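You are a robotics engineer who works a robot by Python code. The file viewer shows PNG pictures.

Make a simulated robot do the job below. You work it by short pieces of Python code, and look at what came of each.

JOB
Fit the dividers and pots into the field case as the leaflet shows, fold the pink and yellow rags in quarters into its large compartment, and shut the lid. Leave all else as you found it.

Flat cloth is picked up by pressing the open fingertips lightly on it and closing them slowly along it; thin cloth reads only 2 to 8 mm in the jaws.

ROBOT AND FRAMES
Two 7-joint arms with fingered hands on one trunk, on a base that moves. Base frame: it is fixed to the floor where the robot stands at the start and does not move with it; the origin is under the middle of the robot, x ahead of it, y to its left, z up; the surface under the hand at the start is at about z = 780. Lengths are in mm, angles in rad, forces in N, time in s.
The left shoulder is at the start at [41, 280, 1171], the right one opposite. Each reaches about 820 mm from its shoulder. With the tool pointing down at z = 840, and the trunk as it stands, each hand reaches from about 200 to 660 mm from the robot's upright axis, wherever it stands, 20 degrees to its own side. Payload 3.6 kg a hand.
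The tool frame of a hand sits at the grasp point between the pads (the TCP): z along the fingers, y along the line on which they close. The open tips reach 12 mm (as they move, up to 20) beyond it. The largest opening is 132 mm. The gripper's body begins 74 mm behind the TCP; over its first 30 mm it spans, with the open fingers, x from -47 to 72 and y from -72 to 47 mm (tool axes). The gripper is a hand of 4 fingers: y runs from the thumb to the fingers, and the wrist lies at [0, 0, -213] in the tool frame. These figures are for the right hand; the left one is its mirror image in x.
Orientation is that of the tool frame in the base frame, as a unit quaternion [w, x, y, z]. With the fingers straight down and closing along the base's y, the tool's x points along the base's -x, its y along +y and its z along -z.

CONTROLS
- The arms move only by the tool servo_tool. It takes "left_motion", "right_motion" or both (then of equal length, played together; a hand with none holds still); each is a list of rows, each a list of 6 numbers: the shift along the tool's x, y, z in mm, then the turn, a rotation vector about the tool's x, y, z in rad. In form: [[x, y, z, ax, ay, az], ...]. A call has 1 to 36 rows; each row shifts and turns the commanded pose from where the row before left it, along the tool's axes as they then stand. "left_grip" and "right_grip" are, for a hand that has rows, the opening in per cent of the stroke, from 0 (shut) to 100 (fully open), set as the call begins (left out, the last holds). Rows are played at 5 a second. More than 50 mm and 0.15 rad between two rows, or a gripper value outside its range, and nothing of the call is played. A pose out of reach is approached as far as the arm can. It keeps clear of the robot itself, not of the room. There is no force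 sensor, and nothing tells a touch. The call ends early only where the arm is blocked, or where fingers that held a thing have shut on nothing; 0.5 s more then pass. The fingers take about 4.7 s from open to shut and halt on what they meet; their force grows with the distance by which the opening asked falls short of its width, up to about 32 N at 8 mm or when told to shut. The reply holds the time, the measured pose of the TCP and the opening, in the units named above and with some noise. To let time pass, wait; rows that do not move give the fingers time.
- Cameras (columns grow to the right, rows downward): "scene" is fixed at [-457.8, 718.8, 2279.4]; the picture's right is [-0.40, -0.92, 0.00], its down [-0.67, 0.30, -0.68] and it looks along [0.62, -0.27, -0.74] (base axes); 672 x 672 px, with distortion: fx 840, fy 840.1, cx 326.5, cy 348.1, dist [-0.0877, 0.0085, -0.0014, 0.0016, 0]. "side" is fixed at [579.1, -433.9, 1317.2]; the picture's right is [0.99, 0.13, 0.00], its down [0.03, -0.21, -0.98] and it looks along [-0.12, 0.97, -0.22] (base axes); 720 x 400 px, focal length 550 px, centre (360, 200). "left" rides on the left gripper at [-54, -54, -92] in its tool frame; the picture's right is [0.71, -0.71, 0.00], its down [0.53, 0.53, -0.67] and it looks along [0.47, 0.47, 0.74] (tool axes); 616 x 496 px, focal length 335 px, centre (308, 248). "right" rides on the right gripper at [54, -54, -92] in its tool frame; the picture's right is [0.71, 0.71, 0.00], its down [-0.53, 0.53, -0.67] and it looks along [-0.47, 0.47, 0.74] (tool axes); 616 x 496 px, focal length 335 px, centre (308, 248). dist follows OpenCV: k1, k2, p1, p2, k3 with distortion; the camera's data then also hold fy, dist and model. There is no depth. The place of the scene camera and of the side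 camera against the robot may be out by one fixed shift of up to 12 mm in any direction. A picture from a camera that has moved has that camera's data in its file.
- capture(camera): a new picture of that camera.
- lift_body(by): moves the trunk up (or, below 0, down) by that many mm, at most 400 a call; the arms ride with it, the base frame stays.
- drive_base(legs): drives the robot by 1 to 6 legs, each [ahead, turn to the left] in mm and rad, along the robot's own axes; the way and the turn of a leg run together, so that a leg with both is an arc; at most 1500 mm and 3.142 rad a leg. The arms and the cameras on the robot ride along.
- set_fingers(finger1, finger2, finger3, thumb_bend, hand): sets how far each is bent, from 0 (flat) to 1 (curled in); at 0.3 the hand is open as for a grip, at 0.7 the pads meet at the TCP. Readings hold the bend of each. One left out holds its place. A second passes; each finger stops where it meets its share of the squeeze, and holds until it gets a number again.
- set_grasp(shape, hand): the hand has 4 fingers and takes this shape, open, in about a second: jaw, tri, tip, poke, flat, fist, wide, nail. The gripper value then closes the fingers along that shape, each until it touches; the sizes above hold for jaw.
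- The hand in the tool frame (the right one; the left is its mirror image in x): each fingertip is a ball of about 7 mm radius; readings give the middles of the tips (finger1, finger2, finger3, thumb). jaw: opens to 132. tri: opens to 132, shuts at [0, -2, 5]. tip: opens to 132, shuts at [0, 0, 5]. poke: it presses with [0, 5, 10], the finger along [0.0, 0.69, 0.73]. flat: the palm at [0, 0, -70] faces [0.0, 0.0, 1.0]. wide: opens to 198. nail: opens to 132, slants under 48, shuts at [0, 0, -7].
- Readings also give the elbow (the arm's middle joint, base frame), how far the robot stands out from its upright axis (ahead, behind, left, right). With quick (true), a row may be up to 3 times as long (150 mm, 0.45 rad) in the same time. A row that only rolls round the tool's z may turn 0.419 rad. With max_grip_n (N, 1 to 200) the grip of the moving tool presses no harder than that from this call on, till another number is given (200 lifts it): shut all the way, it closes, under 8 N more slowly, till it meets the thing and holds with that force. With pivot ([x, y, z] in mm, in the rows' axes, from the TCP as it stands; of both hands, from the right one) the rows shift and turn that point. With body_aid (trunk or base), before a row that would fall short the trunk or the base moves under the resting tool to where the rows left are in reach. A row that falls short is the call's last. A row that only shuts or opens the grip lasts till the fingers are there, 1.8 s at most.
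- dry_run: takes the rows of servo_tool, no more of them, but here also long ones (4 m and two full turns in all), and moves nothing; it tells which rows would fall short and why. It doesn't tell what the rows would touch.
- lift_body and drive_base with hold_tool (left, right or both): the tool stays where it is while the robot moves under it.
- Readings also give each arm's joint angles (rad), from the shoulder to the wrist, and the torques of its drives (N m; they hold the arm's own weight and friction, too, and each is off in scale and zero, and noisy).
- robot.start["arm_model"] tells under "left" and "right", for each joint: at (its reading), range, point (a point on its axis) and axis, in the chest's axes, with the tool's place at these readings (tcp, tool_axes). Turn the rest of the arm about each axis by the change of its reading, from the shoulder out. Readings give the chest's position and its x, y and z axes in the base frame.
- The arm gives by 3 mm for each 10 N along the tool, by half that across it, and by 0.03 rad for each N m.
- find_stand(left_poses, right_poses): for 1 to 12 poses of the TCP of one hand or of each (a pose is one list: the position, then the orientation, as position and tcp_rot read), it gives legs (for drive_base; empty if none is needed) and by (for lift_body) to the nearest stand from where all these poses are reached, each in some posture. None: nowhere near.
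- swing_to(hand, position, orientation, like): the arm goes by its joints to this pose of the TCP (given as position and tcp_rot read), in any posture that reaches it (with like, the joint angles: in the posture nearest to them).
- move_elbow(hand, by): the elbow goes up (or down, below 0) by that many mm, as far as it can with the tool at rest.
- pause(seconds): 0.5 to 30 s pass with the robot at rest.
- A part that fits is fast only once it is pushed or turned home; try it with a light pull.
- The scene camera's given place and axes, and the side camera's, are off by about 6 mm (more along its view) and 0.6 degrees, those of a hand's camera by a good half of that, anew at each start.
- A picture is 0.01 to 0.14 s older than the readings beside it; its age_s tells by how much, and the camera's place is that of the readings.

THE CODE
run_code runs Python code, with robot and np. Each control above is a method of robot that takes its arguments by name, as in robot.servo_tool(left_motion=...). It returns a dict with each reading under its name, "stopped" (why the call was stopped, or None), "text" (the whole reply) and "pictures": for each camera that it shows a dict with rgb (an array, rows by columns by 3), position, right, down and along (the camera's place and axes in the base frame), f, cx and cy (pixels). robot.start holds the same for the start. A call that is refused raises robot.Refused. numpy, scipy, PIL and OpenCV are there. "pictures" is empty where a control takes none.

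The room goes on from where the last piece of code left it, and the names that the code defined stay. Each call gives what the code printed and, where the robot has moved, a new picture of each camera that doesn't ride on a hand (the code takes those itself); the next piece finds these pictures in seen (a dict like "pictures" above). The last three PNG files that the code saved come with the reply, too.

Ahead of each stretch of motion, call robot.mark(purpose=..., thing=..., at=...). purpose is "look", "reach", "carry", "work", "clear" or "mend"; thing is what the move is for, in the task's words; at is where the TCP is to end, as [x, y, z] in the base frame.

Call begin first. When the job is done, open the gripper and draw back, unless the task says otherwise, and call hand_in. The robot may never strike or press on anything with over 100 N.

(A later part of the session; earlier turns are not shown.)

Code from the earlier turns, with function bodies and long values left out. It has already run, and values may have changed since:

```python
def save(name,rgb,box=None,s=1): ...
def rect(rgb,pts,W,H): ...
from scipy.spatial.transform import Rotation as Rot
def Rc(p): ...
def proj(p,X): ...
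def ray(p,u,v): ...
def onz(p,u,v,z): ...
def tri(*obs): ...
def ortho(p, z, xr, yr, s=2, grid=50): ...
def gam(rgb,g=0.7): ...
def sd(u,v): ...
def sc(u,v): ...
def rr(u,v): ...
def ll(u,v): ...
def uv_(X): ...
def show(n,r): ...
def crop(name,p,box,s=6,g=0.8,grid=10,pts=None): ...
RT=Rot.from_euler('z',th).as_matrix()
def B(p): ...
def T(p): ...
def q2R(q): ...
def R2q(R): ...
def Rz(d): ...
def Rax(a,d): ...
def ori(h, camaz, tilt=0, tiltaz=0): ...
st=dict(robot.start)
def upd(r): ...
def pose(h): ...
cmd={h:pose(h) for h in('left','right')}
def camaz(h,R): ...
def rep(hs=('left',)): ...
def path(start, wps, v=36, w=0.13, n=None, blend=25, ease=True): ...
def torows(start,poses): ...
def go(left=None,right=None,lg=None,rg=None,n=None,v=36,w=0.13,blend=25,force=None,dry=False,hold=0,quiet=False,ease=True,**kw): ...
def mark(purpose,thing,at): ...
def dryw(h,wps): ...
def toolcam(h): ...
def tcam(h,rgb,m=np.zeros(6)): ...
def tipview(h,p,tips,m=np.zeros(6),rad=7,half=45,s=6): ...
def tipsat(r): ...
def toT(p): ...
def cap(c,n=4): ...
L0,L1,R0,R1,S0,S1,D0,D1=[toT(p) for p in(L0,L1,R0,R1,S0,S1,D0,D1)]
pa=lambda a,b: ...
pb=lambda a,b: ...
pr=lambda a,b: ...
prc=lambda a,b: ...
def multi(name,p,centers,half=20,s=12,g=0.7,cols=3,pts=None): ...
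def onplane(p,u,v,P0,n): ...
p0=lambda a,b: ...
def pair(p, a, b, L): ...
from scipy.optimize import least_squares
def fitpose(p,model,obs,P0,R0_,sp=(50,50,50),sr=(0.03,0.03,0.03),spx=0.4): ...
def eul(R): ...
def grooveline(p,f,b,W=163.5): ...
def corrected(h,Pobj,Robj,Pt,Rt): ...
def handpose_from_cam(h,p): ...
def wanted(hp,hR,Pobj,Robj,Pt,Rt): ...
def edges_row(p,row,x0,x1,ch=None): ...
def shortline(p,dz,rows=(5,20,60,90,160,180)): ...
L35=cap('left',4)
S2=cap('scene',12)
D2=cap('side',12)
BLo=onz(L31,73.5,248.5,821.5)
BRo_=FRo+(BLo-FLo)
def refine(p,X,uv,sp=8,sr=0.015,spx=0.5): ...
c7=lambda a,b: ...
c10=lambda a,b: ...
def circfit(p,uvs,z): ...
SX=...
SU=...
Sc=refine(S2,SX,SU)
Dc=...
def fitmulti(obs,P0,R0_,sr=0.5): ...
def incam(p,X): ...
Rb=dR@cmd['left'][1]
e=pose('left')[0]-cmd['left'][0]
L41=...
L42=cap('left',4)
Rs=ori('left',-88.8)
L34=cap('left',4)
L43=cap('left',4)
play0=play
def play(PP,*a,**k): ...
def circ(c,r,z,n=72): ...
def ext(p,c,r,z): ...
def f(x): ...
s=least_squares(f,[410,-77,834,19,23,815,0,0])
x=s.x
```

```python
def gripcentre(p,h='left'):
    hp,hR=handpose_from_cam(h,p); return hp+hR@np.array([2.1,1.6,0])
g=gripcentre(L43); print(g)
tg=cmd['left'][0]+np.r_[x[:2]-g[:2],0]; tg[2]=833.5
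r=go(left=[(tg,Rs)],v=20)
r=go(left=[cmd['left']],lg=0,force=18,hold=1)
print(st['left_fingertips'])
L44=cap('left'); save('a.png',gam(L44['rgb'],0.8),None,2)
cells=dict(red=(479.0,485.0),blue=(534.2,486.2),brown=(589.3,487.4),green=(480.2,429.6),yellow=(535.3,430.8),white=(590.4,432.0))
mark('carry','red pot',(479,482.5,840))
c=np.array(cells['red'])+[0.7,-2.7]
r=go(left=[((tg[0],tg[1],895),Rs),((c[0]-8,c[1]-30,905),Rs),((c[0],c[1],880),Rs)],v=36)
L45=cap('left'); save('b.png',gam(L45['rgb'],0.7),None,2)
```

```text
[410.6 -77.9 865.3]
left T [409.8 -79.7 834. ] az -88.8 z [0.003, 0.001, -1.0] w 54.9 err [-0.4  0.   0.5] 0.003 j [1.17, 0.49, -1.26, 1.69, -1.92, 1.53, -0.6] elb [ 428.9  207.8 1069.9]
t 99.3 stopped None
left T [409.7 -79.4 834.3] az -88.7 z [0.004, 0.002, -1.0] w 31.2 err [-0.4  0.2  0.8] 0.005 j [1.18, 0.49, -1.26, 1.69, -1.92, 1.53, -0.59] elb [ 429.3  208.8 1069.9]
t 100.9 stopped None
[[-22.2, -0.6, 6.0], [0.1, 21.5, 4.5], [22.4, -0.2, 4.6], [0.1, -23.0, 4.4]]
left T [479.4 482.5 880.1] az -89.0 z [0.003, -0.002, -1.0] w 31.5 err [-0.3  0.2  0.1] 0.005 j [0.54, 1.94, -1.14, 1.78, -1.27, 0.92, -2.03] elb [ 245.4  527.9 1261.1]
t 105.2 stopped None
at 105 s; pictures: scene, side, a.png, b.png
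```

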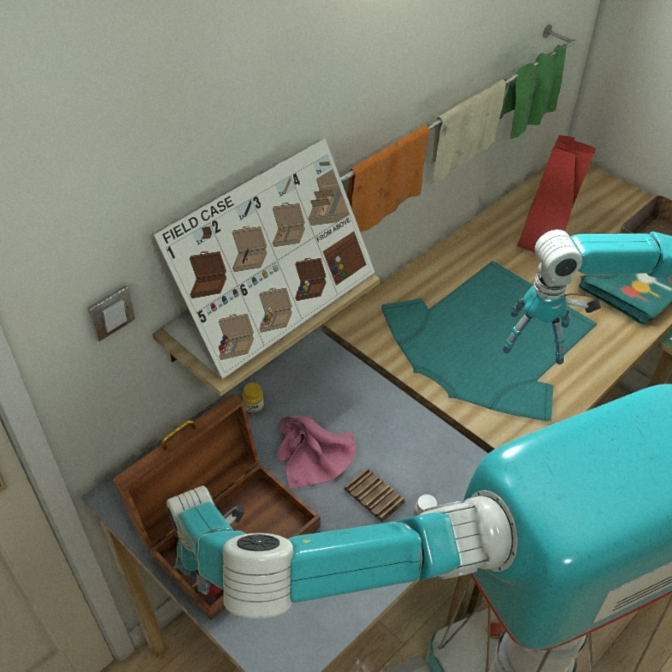

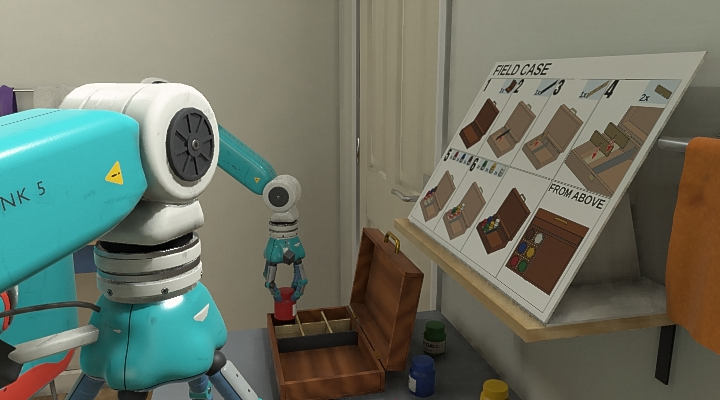

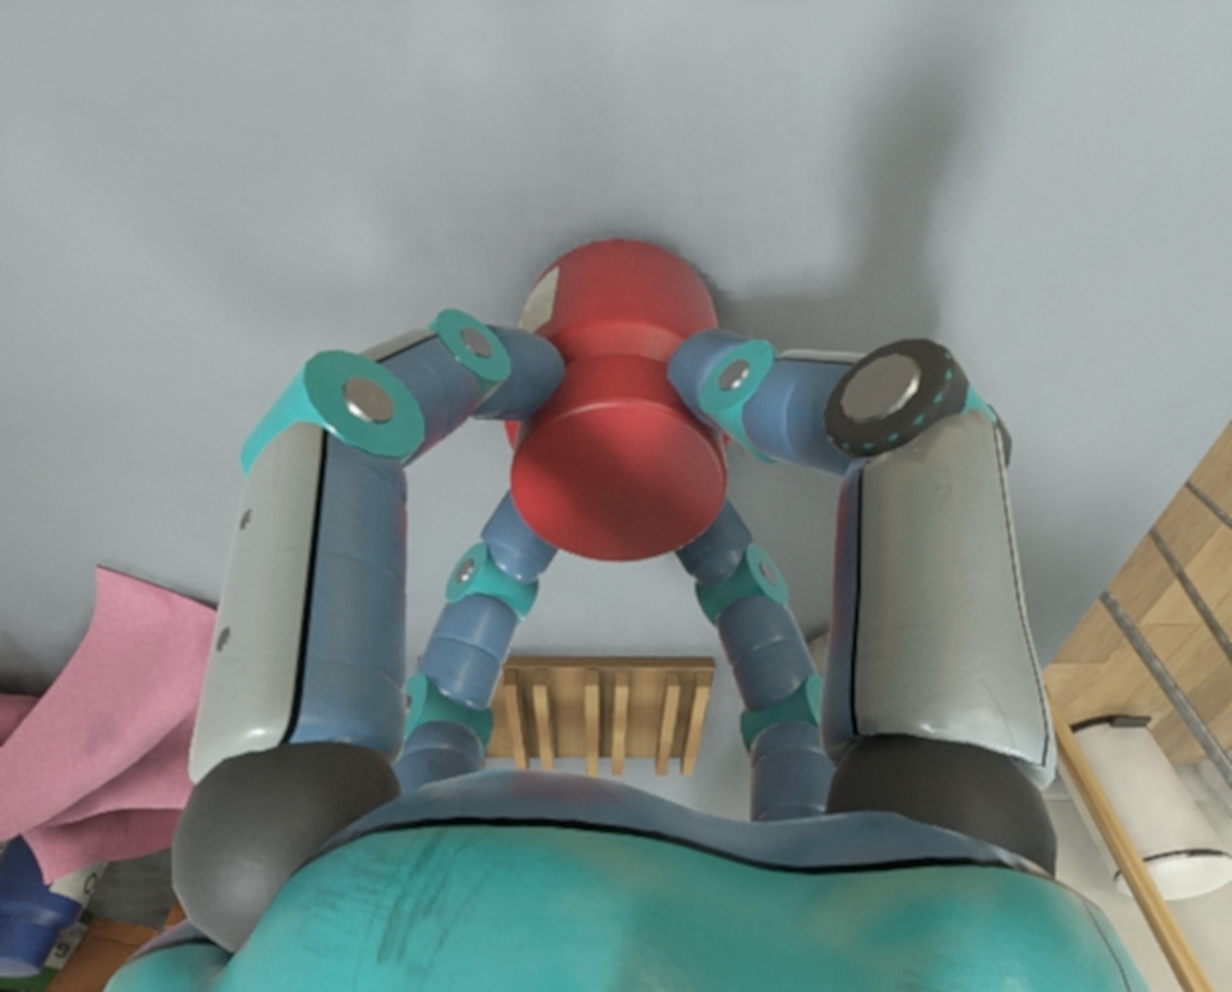

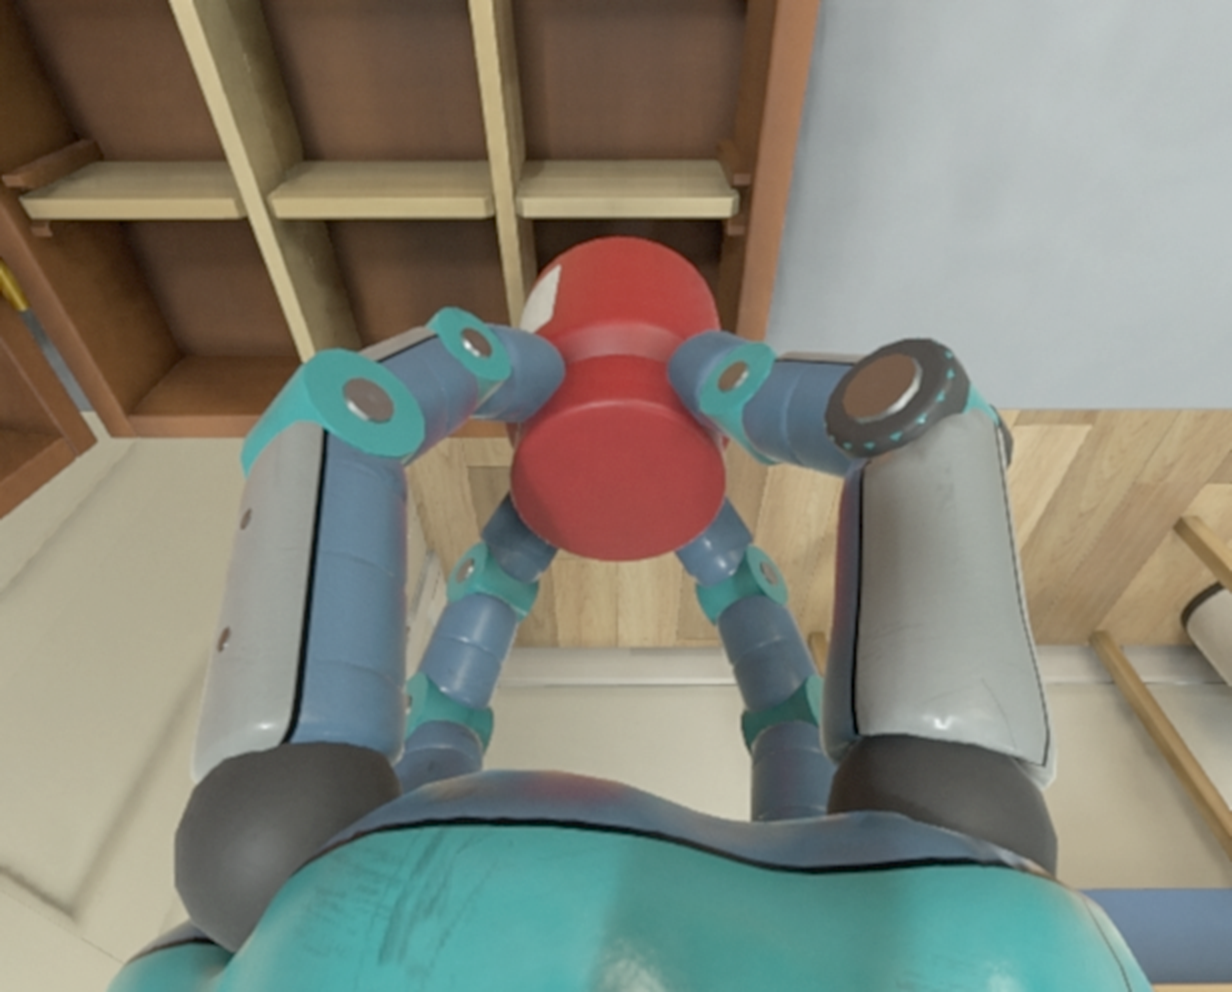

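```python
def potfit(p,top,bot_row,bot_col,z0):
    # top: extents of the cap's top circle; fits top centre (3) ; the foot centre from its near edge
    s=least_squares(lambda x:ext(p,x[:2],19.1,x[2])-top,np.r_[gripcentre(p)[:2],z0]); c=s.x
    ft=least_squares(lambda x:np.r_[ext(p,x,23.2,c[2]-55.5)[2]-bot_row,np.mean(ext(p,x,23.2,c[2]-55.5)[:2])-bot_col],c[:2]).x
    return c,ft,s.fun
print(potfit(L45,[255.5,362.5,201,280.5],118.5,310,882))
print('cell walls',onz(L45,310,109,817),onz(L45,259,130,817),onz(L45,252,102,817),onz(L45,378,130,821.5),onz(L45,200,207,821.5),L45['position'])
```

```text
(array([479.9, 485.6, 881.8]), array([479.6, 484.3]), array([ 0.3, -0.3, -0.3,  0.4]))
cell walls [480.  460.3 817. ] [504.  470.5 817. ] [506.1 457.7 817. ] [448.6 467.6 821.5] [539.1 512.2 821.5] [481.3 405.5 972.5]
at 105 s; pictures: none, as the robot has not moved
```

```python
p1=cmd['left'][0]+[-0.6,1.2,0]
r=go(left=[(p1+[0,0,-3],Rs),(p1+[0,0,-14],Rs)],v=6,blend=0)
e=pose('left')[0]-cmd['left'][0]
assert e[2]<2.5
r=go(left=[((p1[0],p1[1],839.5),Rs)],v=9,blend=0)
L46=cap('left',2)
mark('clear','red pot',(479,483,900))
r=go(left=[cmd['left']],lg=42,hold=2)
L47=cap('left',2)
save('a.png',np.hstack([gam(L46['rgb']),gam(L47['rgb'])]),None,1.3)
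```

```text
left T [479.1 483.7 866. ] az -89.0 z [0.004, 0.002, -1.0] w 31.5 err [ 0.   0.2 -0. ] 0.006 j [0.53, 1.92, -1.16, 1.77, -1.29, 0.9, -2.02] elb [ 249.5  528.5 1253. ]
t 106.5 stopped None
left T [479.4 483.3 843. ] az -88.9 z [0.008, 0.002, -1.0] w 31.7 err [ 0.3 -0.2  3.5] 0.009 j [0.5, 1.87, -1.17, 1.74, -1.33, 0.86, -2.0] elb [ 256.4  529.3 1239. ]
t 107.8 stopped None
left T [478.8 483.9 839.9] az -89.0 z [0.004, -0.0, -1.0] w 55.5 err [-0.3  0.4  0.4] 0.006 j [0.5, 1.86, -1.17, 1.74, -1.33, 0.85, -2.0] elb [ 257.7  529.7 1237. ]
t 109.3 stopped None
at 109 s; pictures: scene, side, a.png
```

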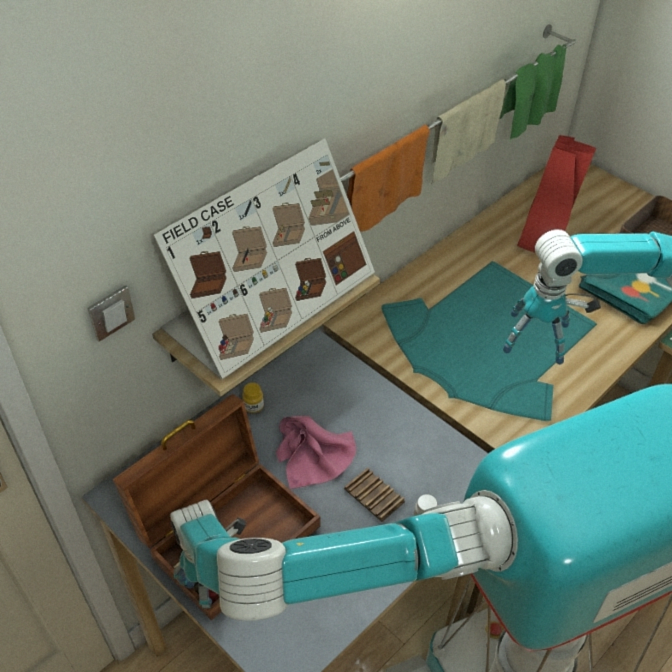

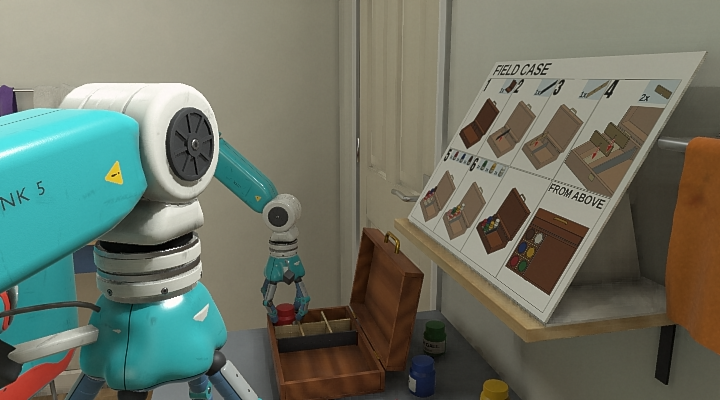

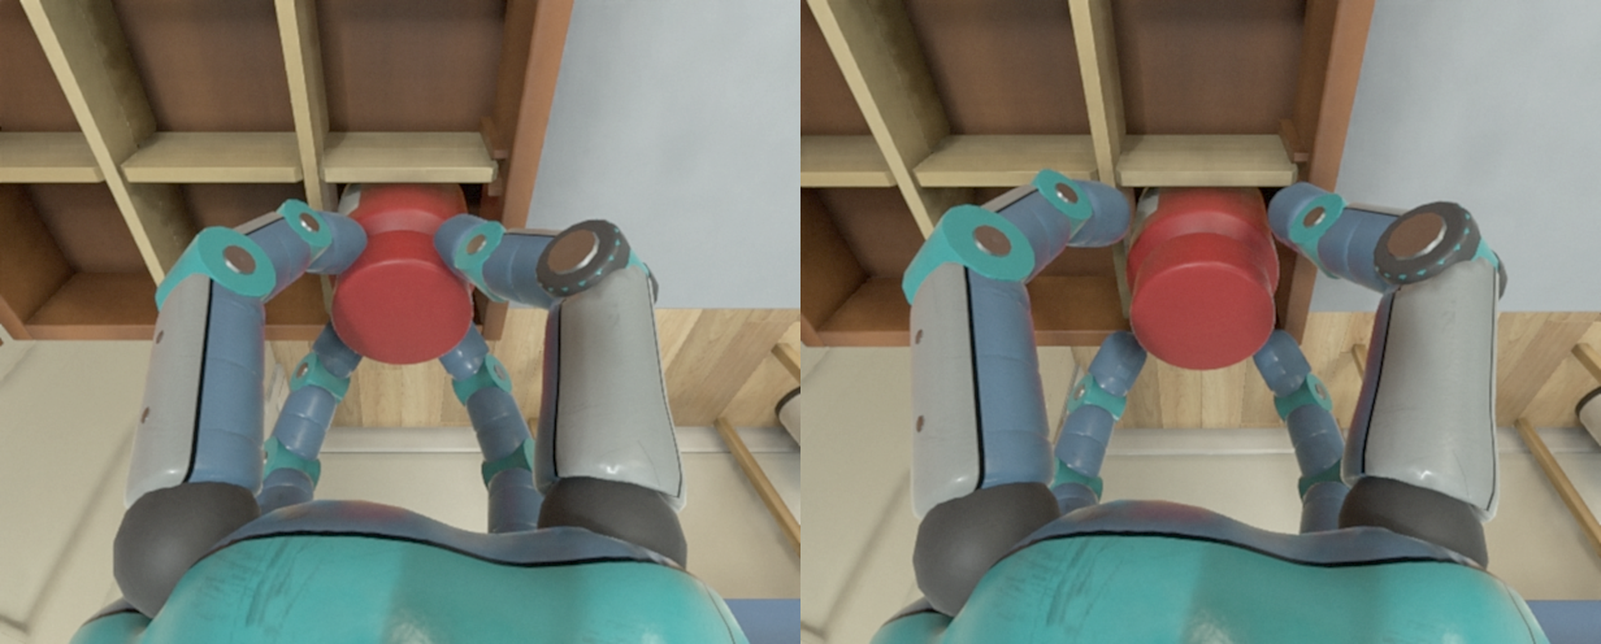

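```python
S4=cap('scene',12);D4=cap('side',12)
crop('a.png',S2,(105,310,290,560),6,0.65)
crop('b.png',D4,(335,205,545,400),7,0.65)
crop('c.png',L35,(0,330,130,496),8,0.65)
```

```text
at 109 s; pictures: a.png, b.png, c.png
```

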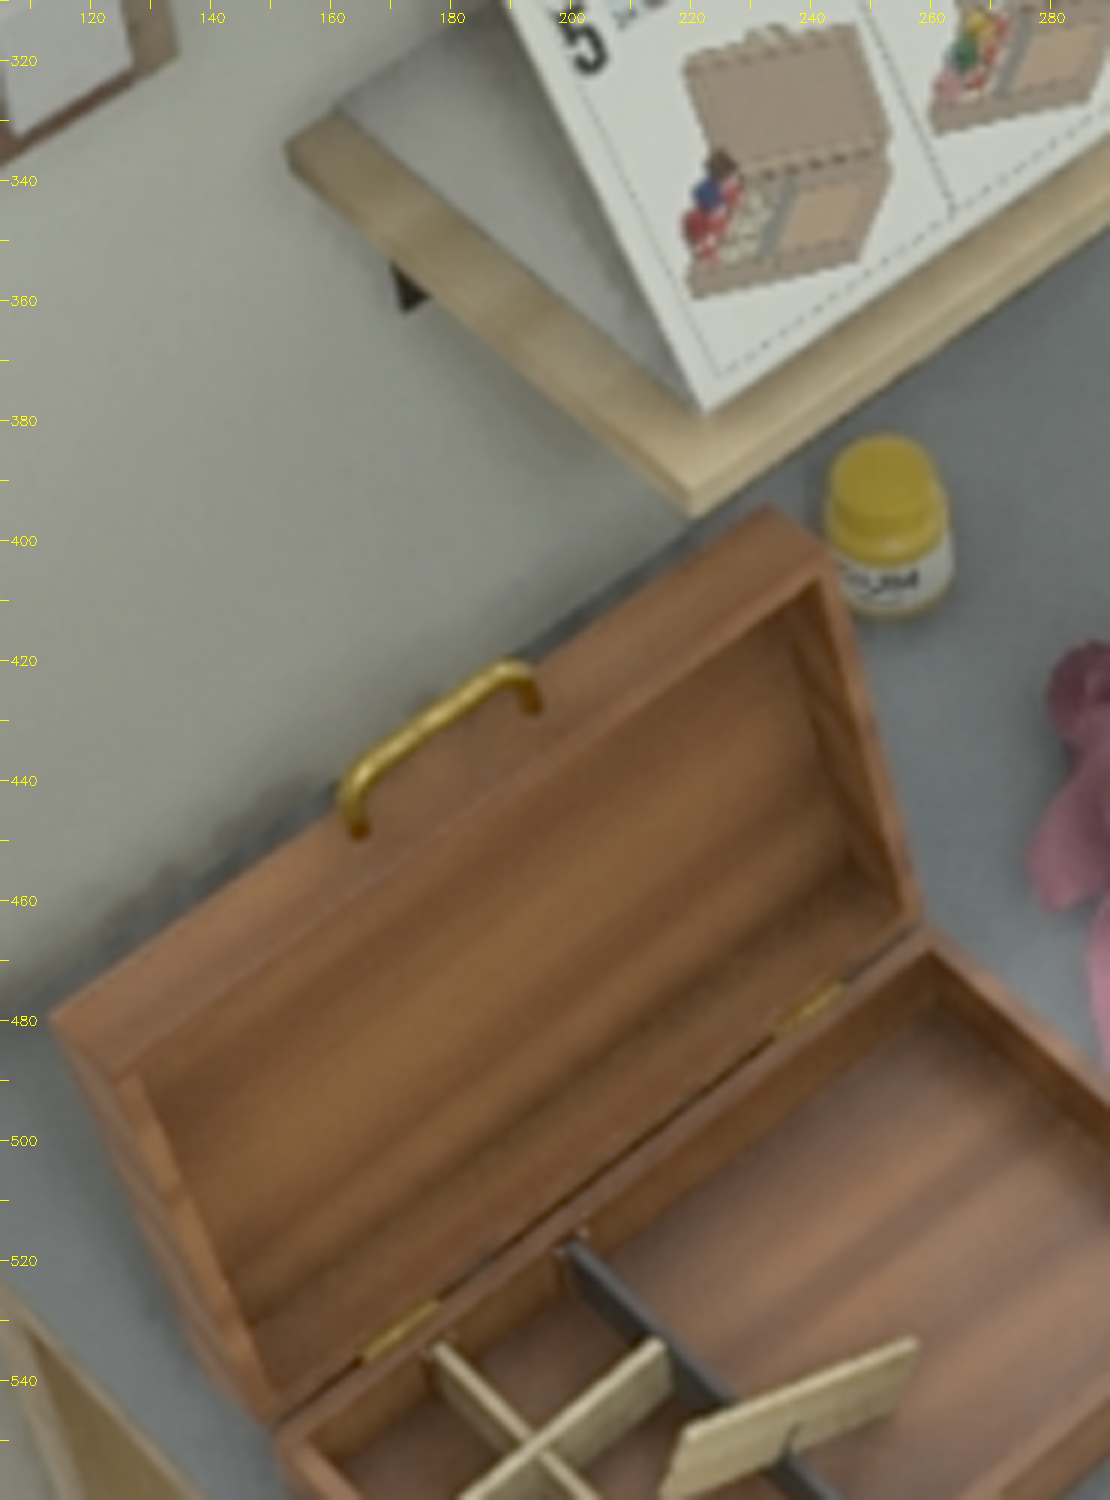

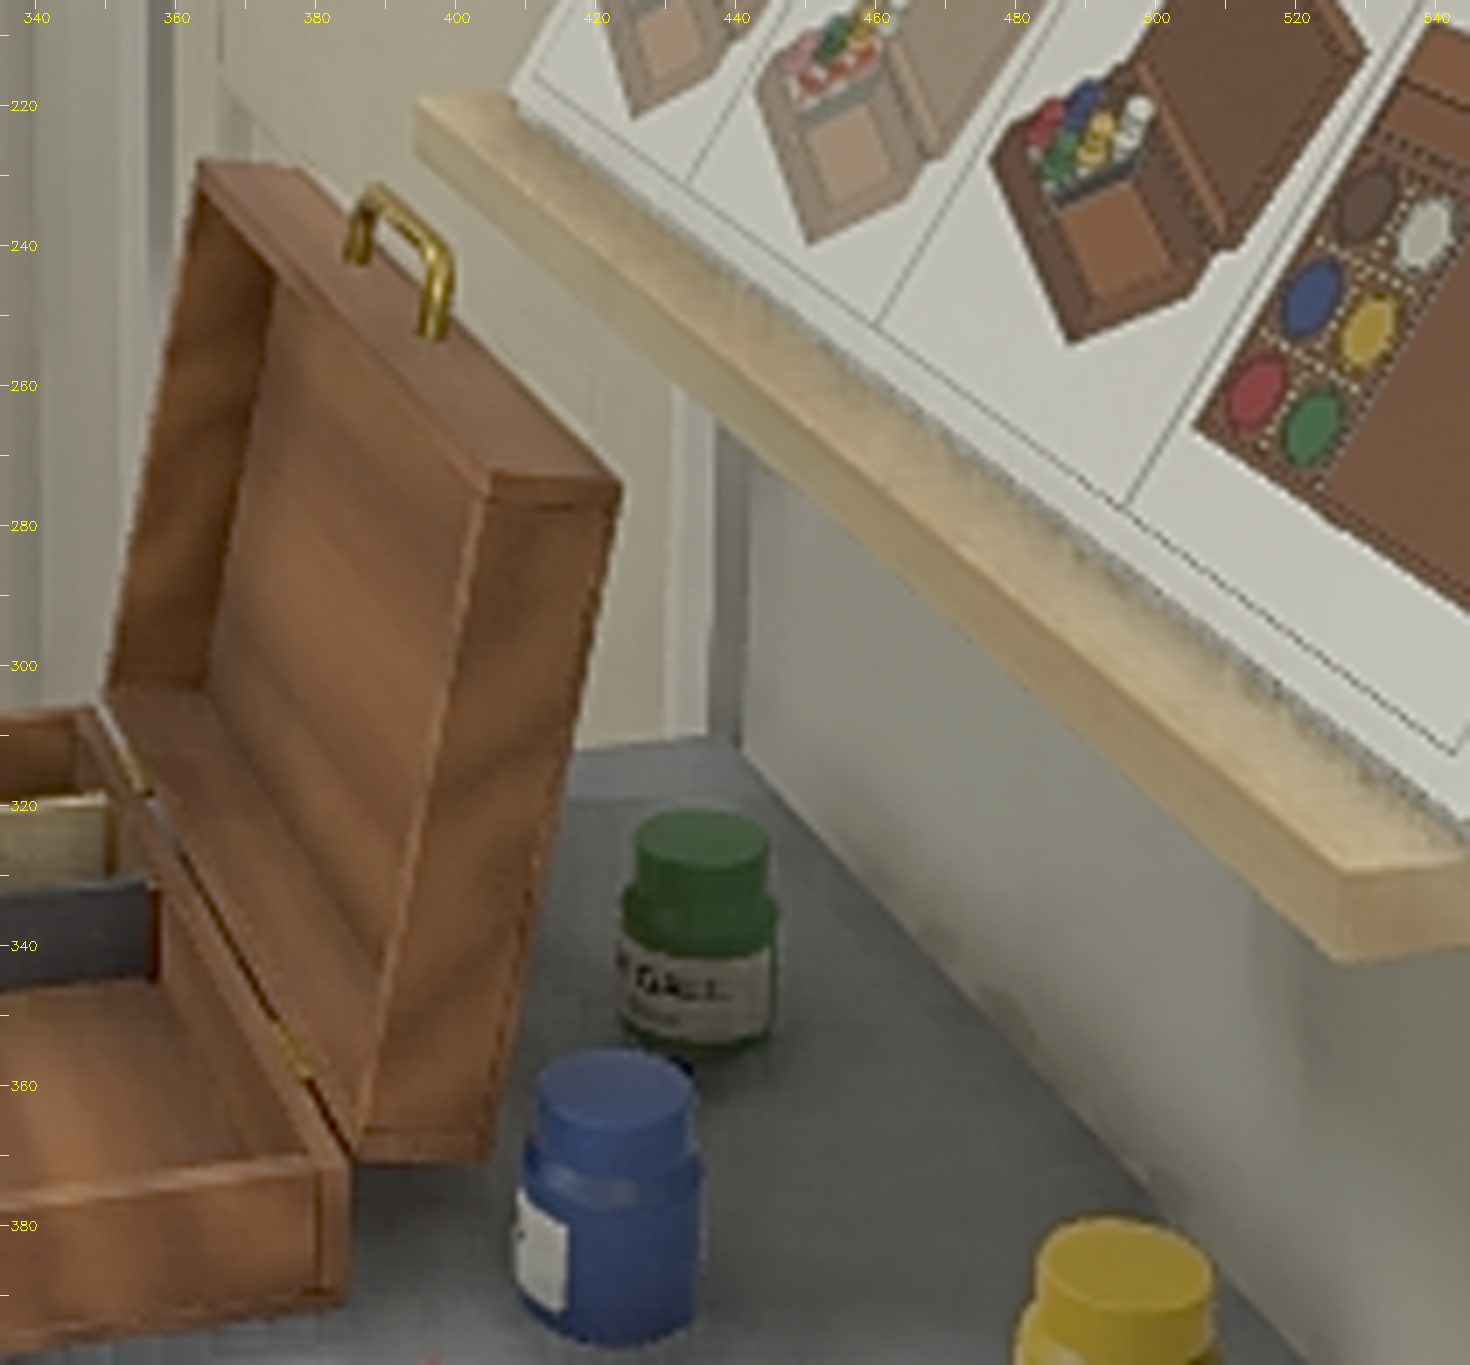

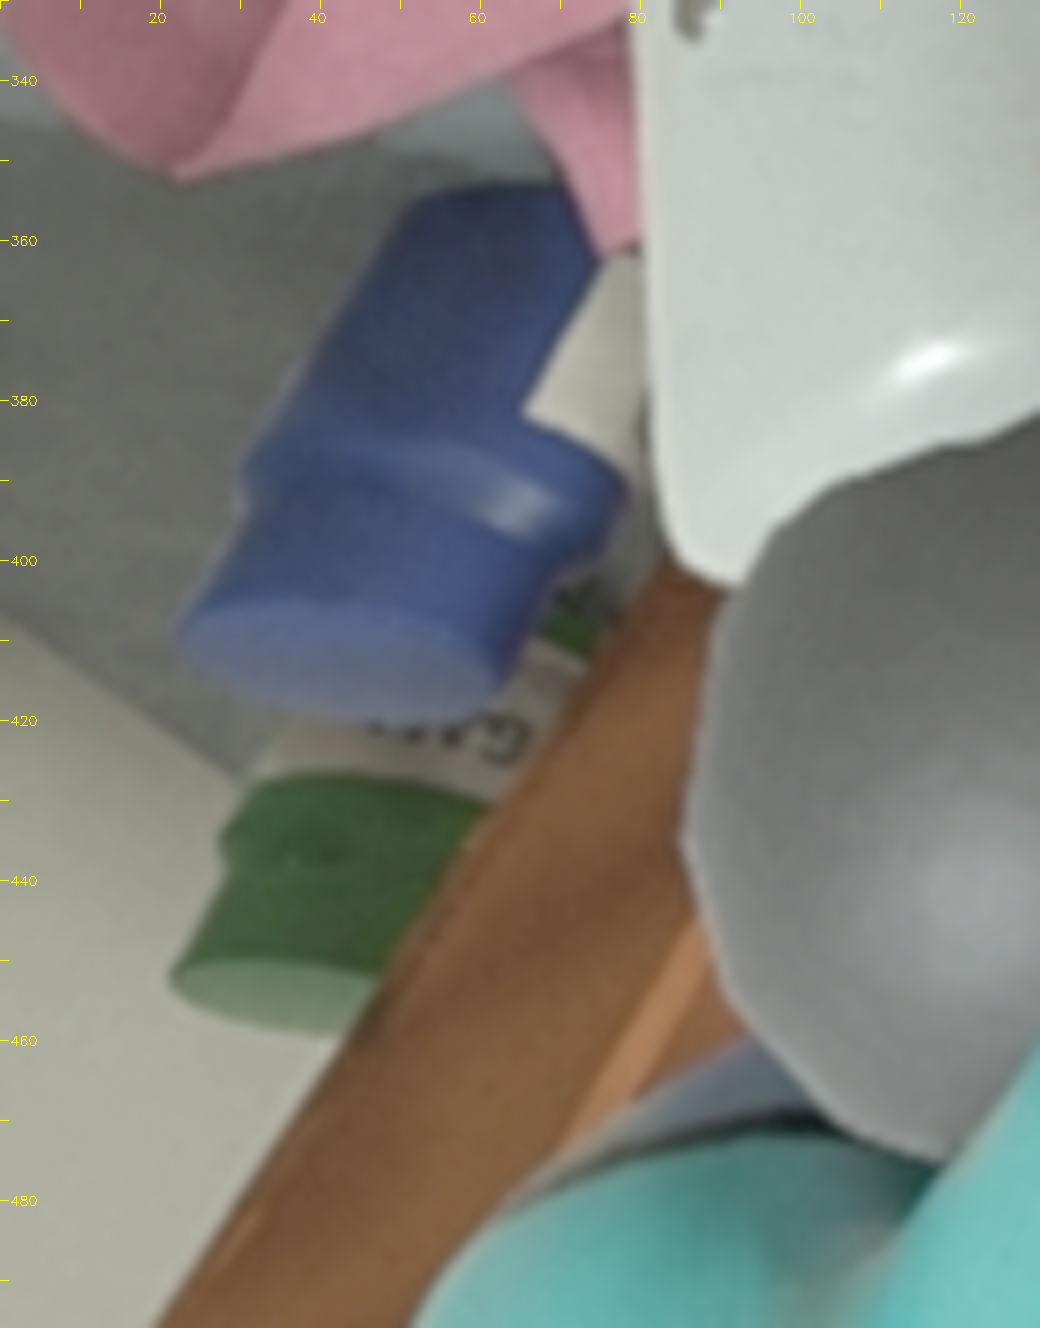

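```python
c6=lambda a,b:(105+a/6,310+b/6); d7=lambda a,b:(335+a/7,205+b/7)
def mkcam(p,x):
    q=dict(p); q['position']=p['position']+x[:3]; M=Rc(p)@Rot.from_rotvec(x[3:]).as_matrix().T
    q['right'],q['down'],q['along']=M; return q
anchS=list(zip(SX,SU))+[((410.3,-78.1,835.5),(436.3,438)),(BRo_,c6(928,928))]
anchD=list(zip([(561.4,512.3,817),(563.6,406.3,817),(615.3,460.5,817),(616.4,404,817),BRo_,BLo],[c10(*q) for q in[(419,213),(517,428),(700,288),(762,412),(1050,812),(683,160)]]))+[(BRo_-[0,0,42.5],d7(343,1303))]
shared=dict(lidTLf=(c6(108,1078),d7(199,160),None),lidTLb=(c6(48,1018),d7(298,170),None),lidTRf=(c6(828,557),d7(490,473),None),lidTRb=(c6(770,505),d7(622,483),None),
 shFL=(c6(692,487),d7(417,98),None),shFLb=(c6(695,514),d7(416,152),None),shFR=((380.2,278.5),d7(1342,872),None),leafBL=(c6(704,412),d7(511,97),None),leafTL=((153.8,233.8),(496,62),None),leafTR=((325,138.3),(706,51),None),
 yel=(c6(884,470),d7(1124,1273),(R0,295,347)),blue=(None,d7(616,1090),(L35,43,412.3)),green=(None,d7(702,840),(L35,40.5,454.7)),hL=(c6(358,830),d7(358,260),None),hR=(c6(532,708),d7(432,335),None))
names=list(shared)
def init(v):
    o=[]
    if v[0] is not None:o.append((Sc,*v[0]))
    o.append((Dc,*v[1]))
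    if v[2] is not None and v[2][0] is not R0:o.append(v[2])
    return tri(*o)[0]
X0=np.array([init(shared[n]) for n in names])
def f(x):
    S_,D_=mkcam(S2,x[:6]),mkcam(D2,x[6:12]); X=x[12:].reshape(-1,3); r=[]
    for P,q in anchS: r+=list((proj(S_,np.array([P],float))[0]-q)/0.6)
    for P,q in anchD: r+=list((proj(D_,np.array([P],float))[0]-q)/0.6)
    for n,P in zip(names,X):
        v=shared[n]
        if v[0] is not None: r+=list((proj(S_,P[None])[0]-v[0])/0.5)
        r+=list((proj(D_,P[None])[0]-v[1])/0.5)
        if v[2] is not None and v[2][0] is not R0: r+=list((proj(v[2][0],P[None])[0]-v[2][1:])/2)
        if n in('yel','blue','green'): r.append((P[2]-835)/1)
    I={n:i for i,n in enumerate(names)}
    r+=[(X[I['lidTLf'],2]-X[I['lidTRf'],2])/1,(X[I['shFL'],2]-X[I['shFR'],2])/1,(X[I['leafTL'],2]-X[I['leafTR'],2])/1]
    return np.r_[r,x[:3]/9,x[3:6]/0.012,x[6:9]/9,x[9:12]/0.012]
s=least_squares(f,np.r_[np.zeros(12),X0.ravel()],x_scale=np.r_[[1,1,1,.001,.001,.001]*2,np.ones(X0.size)],loss='soft_l1')
xS,xD=s.x[:6].copy(),s.x[6:12].copy(); Sc,Dc=mkcam(S2,xS),mkcam(D2,xD)
print(xS[:3],np.degrees(xS[3:]).round(2).tolist(),xD[:3],np.degrees(xD[3:]).round(2).tolist(),np.abs(s.fun).max())
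G=dict(zip(names,s.x[12:].reshape(-1,3)))
for n in names: print(n,G[n])
print('shelf back L',onz(Sc,*c6(286,148),G['shFL'][2]),'wall',onz(Dc,*d7(745,757),779),onz(Dc,*d7(1300,1340),779))
print('lid bottom back R',onplane(Dc,*d7(490,1160),G['lidTRb'],[0,1,0]),'lid bottom front R',onplane(Dc,*d7(355,1155),G['lidTRb'],[0,1,0]))
print('handle top',onplane(Dc,*d7(443,248),G['hR'],[0,1,0]))
print('table corners',onz(Sc,83.5,495.5,779),onz(Sc,322,332,779),onz(Sc,244,672,779),onz(Sc,420,576,779),onz(Sc,487,452,779))
```

```text
[-9.3  6.6  9.3] [-0.14, 0.22, -0.25] [-2.3 -2.4  6.6] [-0.18, 0.15, -0.17] 4.17551894736539
lidTLf [657.9 523.5 999.1]
lidTLb [690.8 523.5 994.4]
lidTRf [662.4 234.1 999. ]
lidTRb [695.4 231.8 994.5]
shFL [ 658.5  285.1 1079.9]
shFLb [ 658.5  285.1 1066.4]
shFR [ 665.3 -155.2 1079.3]
leafBL [ 676.5  265.  1084.5]
leafTL [ 827.2  267.3 1346.8]
leafTR [ 834.3 -154.  1346.6]
yel [782.4 119.7 836. ]
blue [696.6 226.5 835.5]
green [767.8 356.5 835.3]
hL [679.5 412.6 998.6]
hR [680.5 342.8 998. ]
shelf back L [ 864.9  290.6 1079.9] wall [847.  523.9 779. ] [856.3 167.4 779. ]
lid bottom back R [665.2 231.8 817.1] lid bottom front R [629.9 231.8 823. ]
handle top [ 683.3  342.8 1022.5]
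table corners [848.5 539.9 779. ] [ 844.3 -156.   779. ] [325.5 538.1 779. ] [233.1 162.9 779. ] [ 330.3 -166.2  779. ]
at 109 s; pictures: none, as the robot has not moved
```

```python
crop('a.png',S2,(340,500,672,672),4,0.6)
crop('b.png',L35,(500,100,616,496),3,0.7)
crop('c.png',L1,(300,250,616,496),4,0.7)
print(robot.find_stand(left_poses=[list(B((768,356,833)))+R2q(RT@ori('left',90)),list(B((534,484,843)))+R2q(RT@ori('left',-90))])['text'])
```

```text
legs: [[0.0, 1.107], [167.7, 0.0], [0.0, -1.63]]
by: 0.0
at 109 s; pictures: scene, side, a.png, b.png, c.png
```

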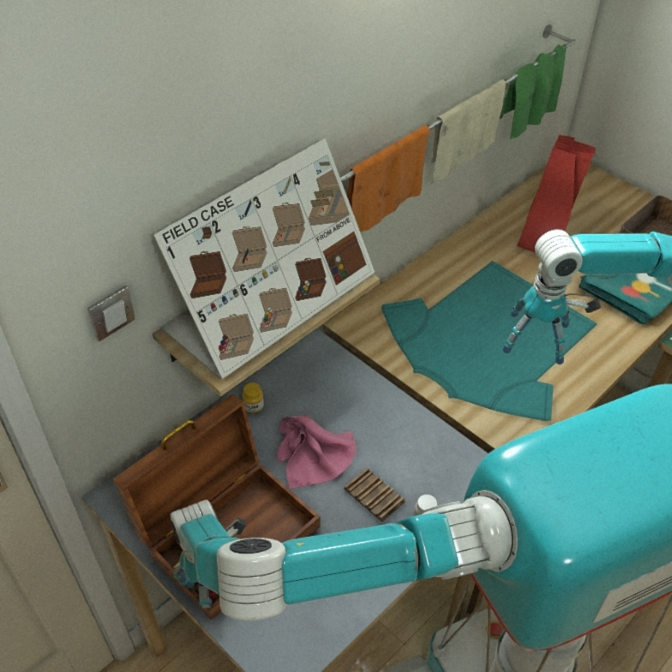

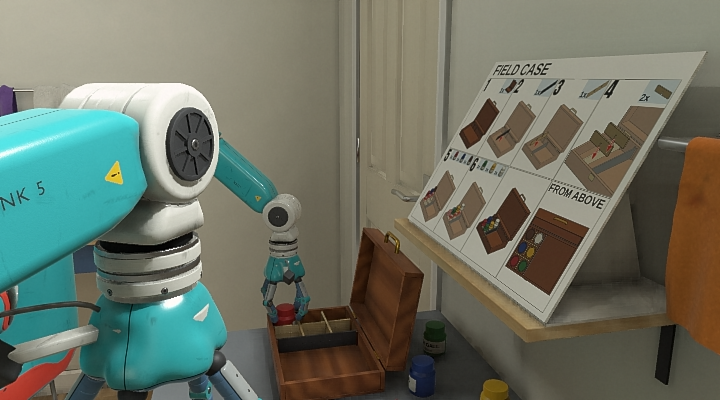

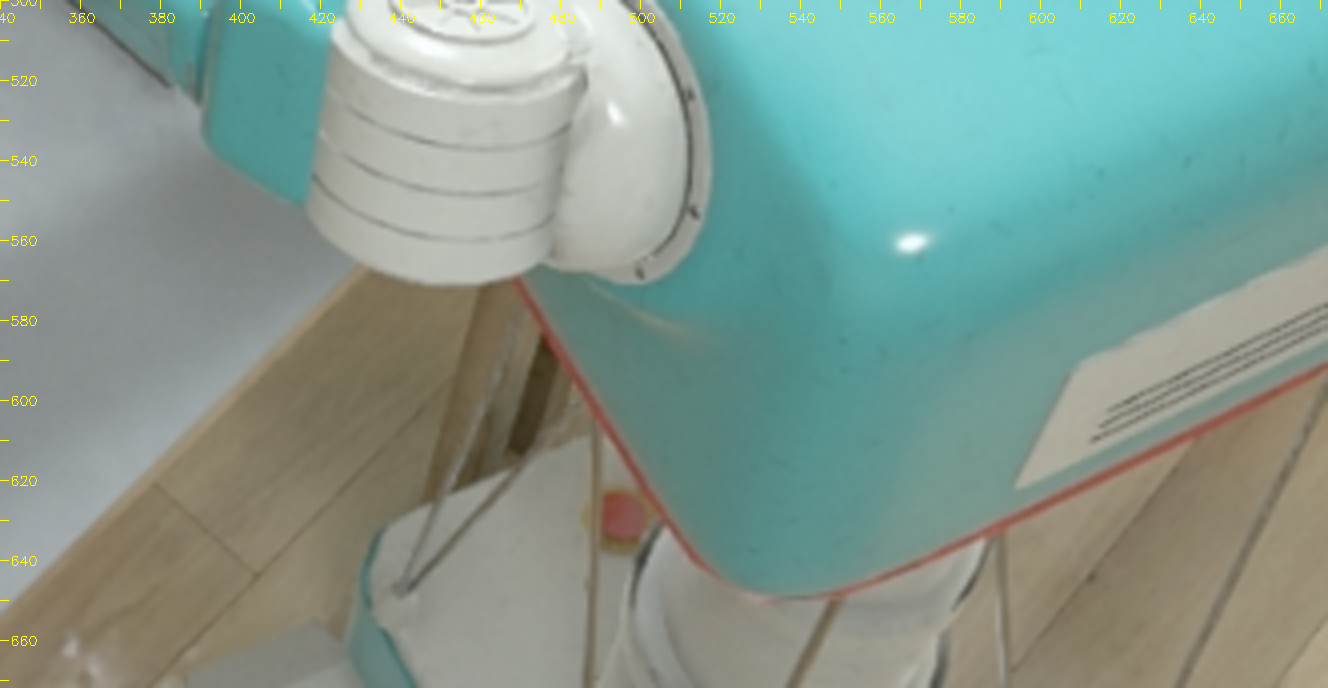

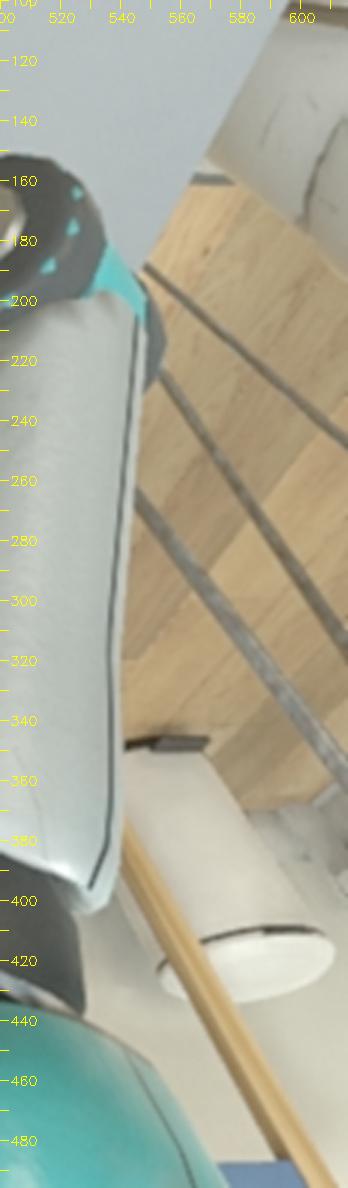

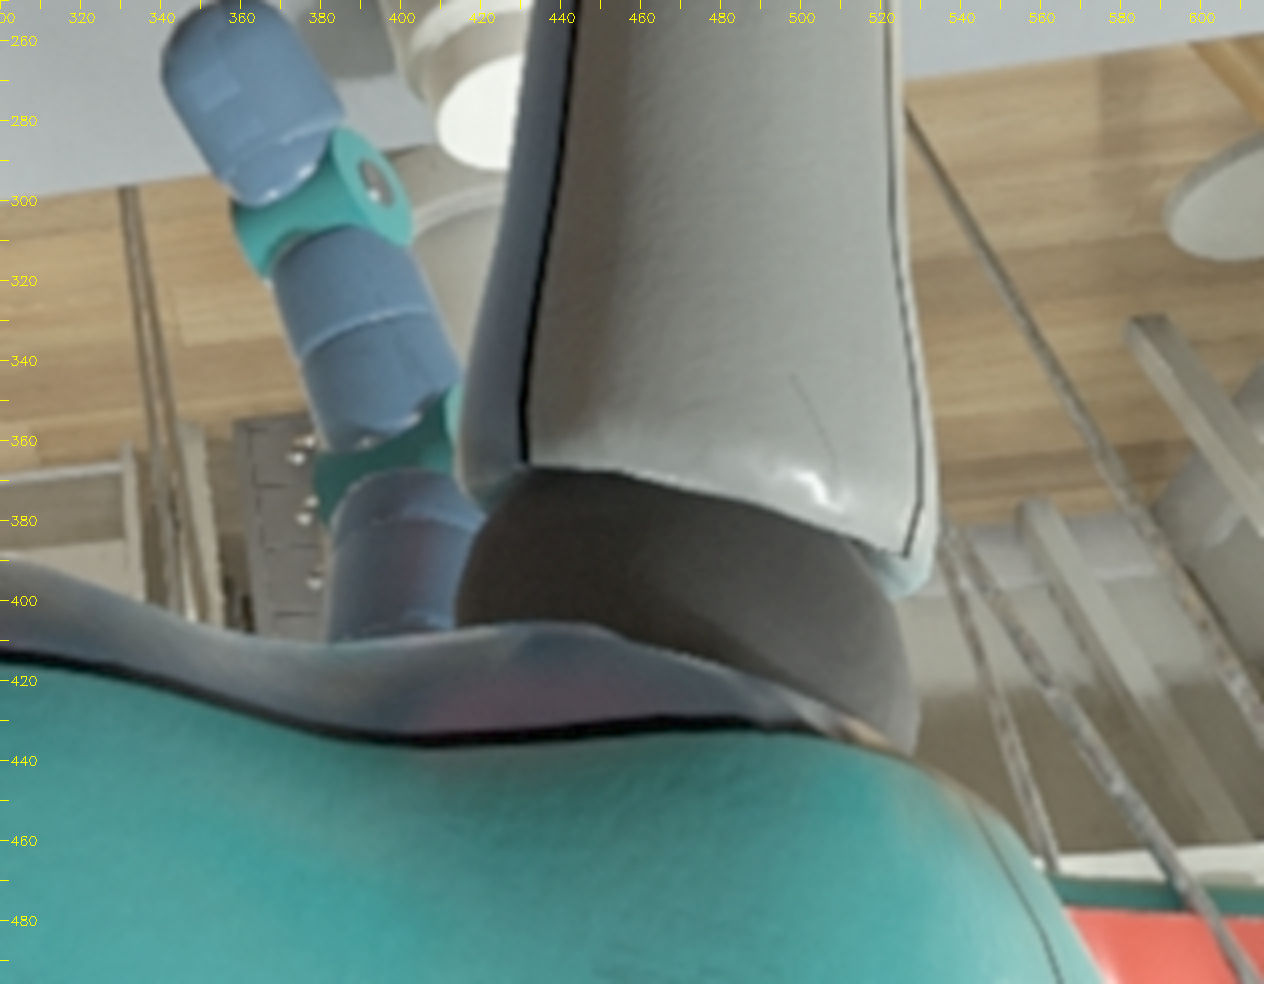

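```python
def plane(p,a,b):
    n=np.cross(ray(p,*a),ray(p,*b)); n/=np.linalg.norm(n); return n,n@p['position']
def lineat(pls,z):
    A=np.array([n[:2] for n,d in pls]); b=np.array([d-n[2]*z for n,d in pls]); x=np.linalg.lstsq(A,b,rcond=None)[0]; return np.r_[x,z],A@x-b
pS=plane(Sc,(440.5,646),(469,580)); pL=plane(L35,(545,263),(616,359)); pL1=plane(L1,(331.5,297),(342,400)); pL1b=plane(L1,(334,297),(348,400))
for z in(250,500,780,900): 
    X,e=lineat([pS,pL,pL1],z); print(z,X,B(X),e)
pS2=plane(Sc,(441,647),(472,613)); pLb=plane(L35,(553,224),(616,318))
for z in(250,500,780,900): 
    X,e=lineat([pS2,pLb],z); print(z,X,B(X),e)
for z in(150,200,250,300): print('base corner',z,B(onz(Sc,440.5,648,z)),B(onz(Sc,435,632,z)),B(onz(Sc,431,650,z)),B(onz(Sc,487,608,z)))
for z in(900,950,1000): print('chest',z,B(onz(Sc,469,570,z)),B(onz(Sc,512,639,z)),B(onz(Sc,550,648,z)),B(onz(Sc,672,590,z)))
print('side chest',[B(onplane(Dc,78,338,[0,0,0],T([0,1,0])*1.0+0)) for _ in[0]],B(onplane(Dc,78,338,T([0,150,0]),T([0,1,0]))),B(onplane(Dc,78,338,T([0,-150,0]),T([0,1,0]))))
print('leg',onz(Sc,155,650,0),onz(L1,603,265,400))
```

```text
250 [146.9 157.7 250. ] [ 84.1 198.4 250. ] [ 24.6  35.  -17.2]
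500 [138.5 155.7 500. ] [ 76.9 193.7 500. ] [ 18.4  26.2 -12.9]
780 [129.2 153.5 780. ] [ 68.9 188.4 780. ] [11.5 16.3 -8. ]
900 [125.2 152.5 900. ] [ 65.5 186.1 900. ] [ 8.5 12.1 -5.9]
250 [216.9 -50.2 250. ] [221.  27. 250.] [ 0. -0.]
500 [167.6  28.4 500. ] [147.8  84.  500. ] [ 0. -0.]
780 [112.4 116.4 780. ] [ 65.8 147.8 780. ] [ 0. -0.]
900 [ 88.7 154.1 900. ] [ 30.6 175.2 900. ] [-0.  0.]
base corner 150 [219.7  78.  150. ] [264.8  69.9 150. ] [225.1 103.5 150. ] [266.9 -92.3 150. ]
base corner 200 [203.6  93.1 200. ] [247.6  85.1 200. ] [208.9 117.9 200. ] [249.7 -73.2 200. ]
base corner 250 [187.5 108.1 250. ] [230.5 100.4 250. ] [192.7 132.4 250. ] [232.5 -54.2 250. ]
base corner 300 [171.4 123.2 300. ] [213.3 115.6 300. ] [176.5 146.8 300. ] [215.3 -35.2 300. ]
chest 900 [ 86.6 184.8 900. ] [-58.8 183.5 900. ] [-100.1  132.5  900. ] [-102.6 -130.8  900. ]
chest 950 [ 66.6 204.1 950. ] [-73.5 202.8 950. ] [-113.4  153.7  950. ] [-115.8 -100.1  950. ]
chest 1000 [  46.6  223.5 1000. ] [ -88.3  222.2 1000. ] [-126.7  174.9 1000. ] [-128.9  -69.4 1000. ]
side chest [array([ 256.2,   -0. , 1085.2])] [ 145.8  150.  1003.3] [ 366.5 -150.  1167.2]
leg [813.3 524.7   0. ] [-215.7 -544.9  400. ]
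at 109 s; pictures: none, as the robot has not moved
```

```python
Rbl=ori('left',-30,38,105)
dryw('left',[((479,483,890),Rs),((490,300,940),Rbl)])
mark('reach','blue pot',(696.6,226.5,833))
r=go(left=[((479,483,885),Rs),((490,300,940),Rbl)],v=36,lg=62)
L48=cap('left',6)
save('a.png',gam(L48['rgb'],0.8),None,2.4)
```

```text
every row is in reach
left fingertips at the last pose, as now bent (base frame): [[384.0, 472.0, 937.0], [339.0, 475.0, 957.0], [328.0, 433.0, 936.0], [371.0, 430.0, 915.0]]
left T [489.5 300.1 940.4] az -23.0 z [-0.159, 0.595, -0.788] w 81.5 err [-0.5  0.1  0.4] 0.004 j [1.14, 1.29, -1.26, 1.9, -1.7, 2.01, -0.11] elb [ 394.3  425.6 1174.1]
t 112.7 stopped None
at 113 s; pictures: scene, side, a.png
```

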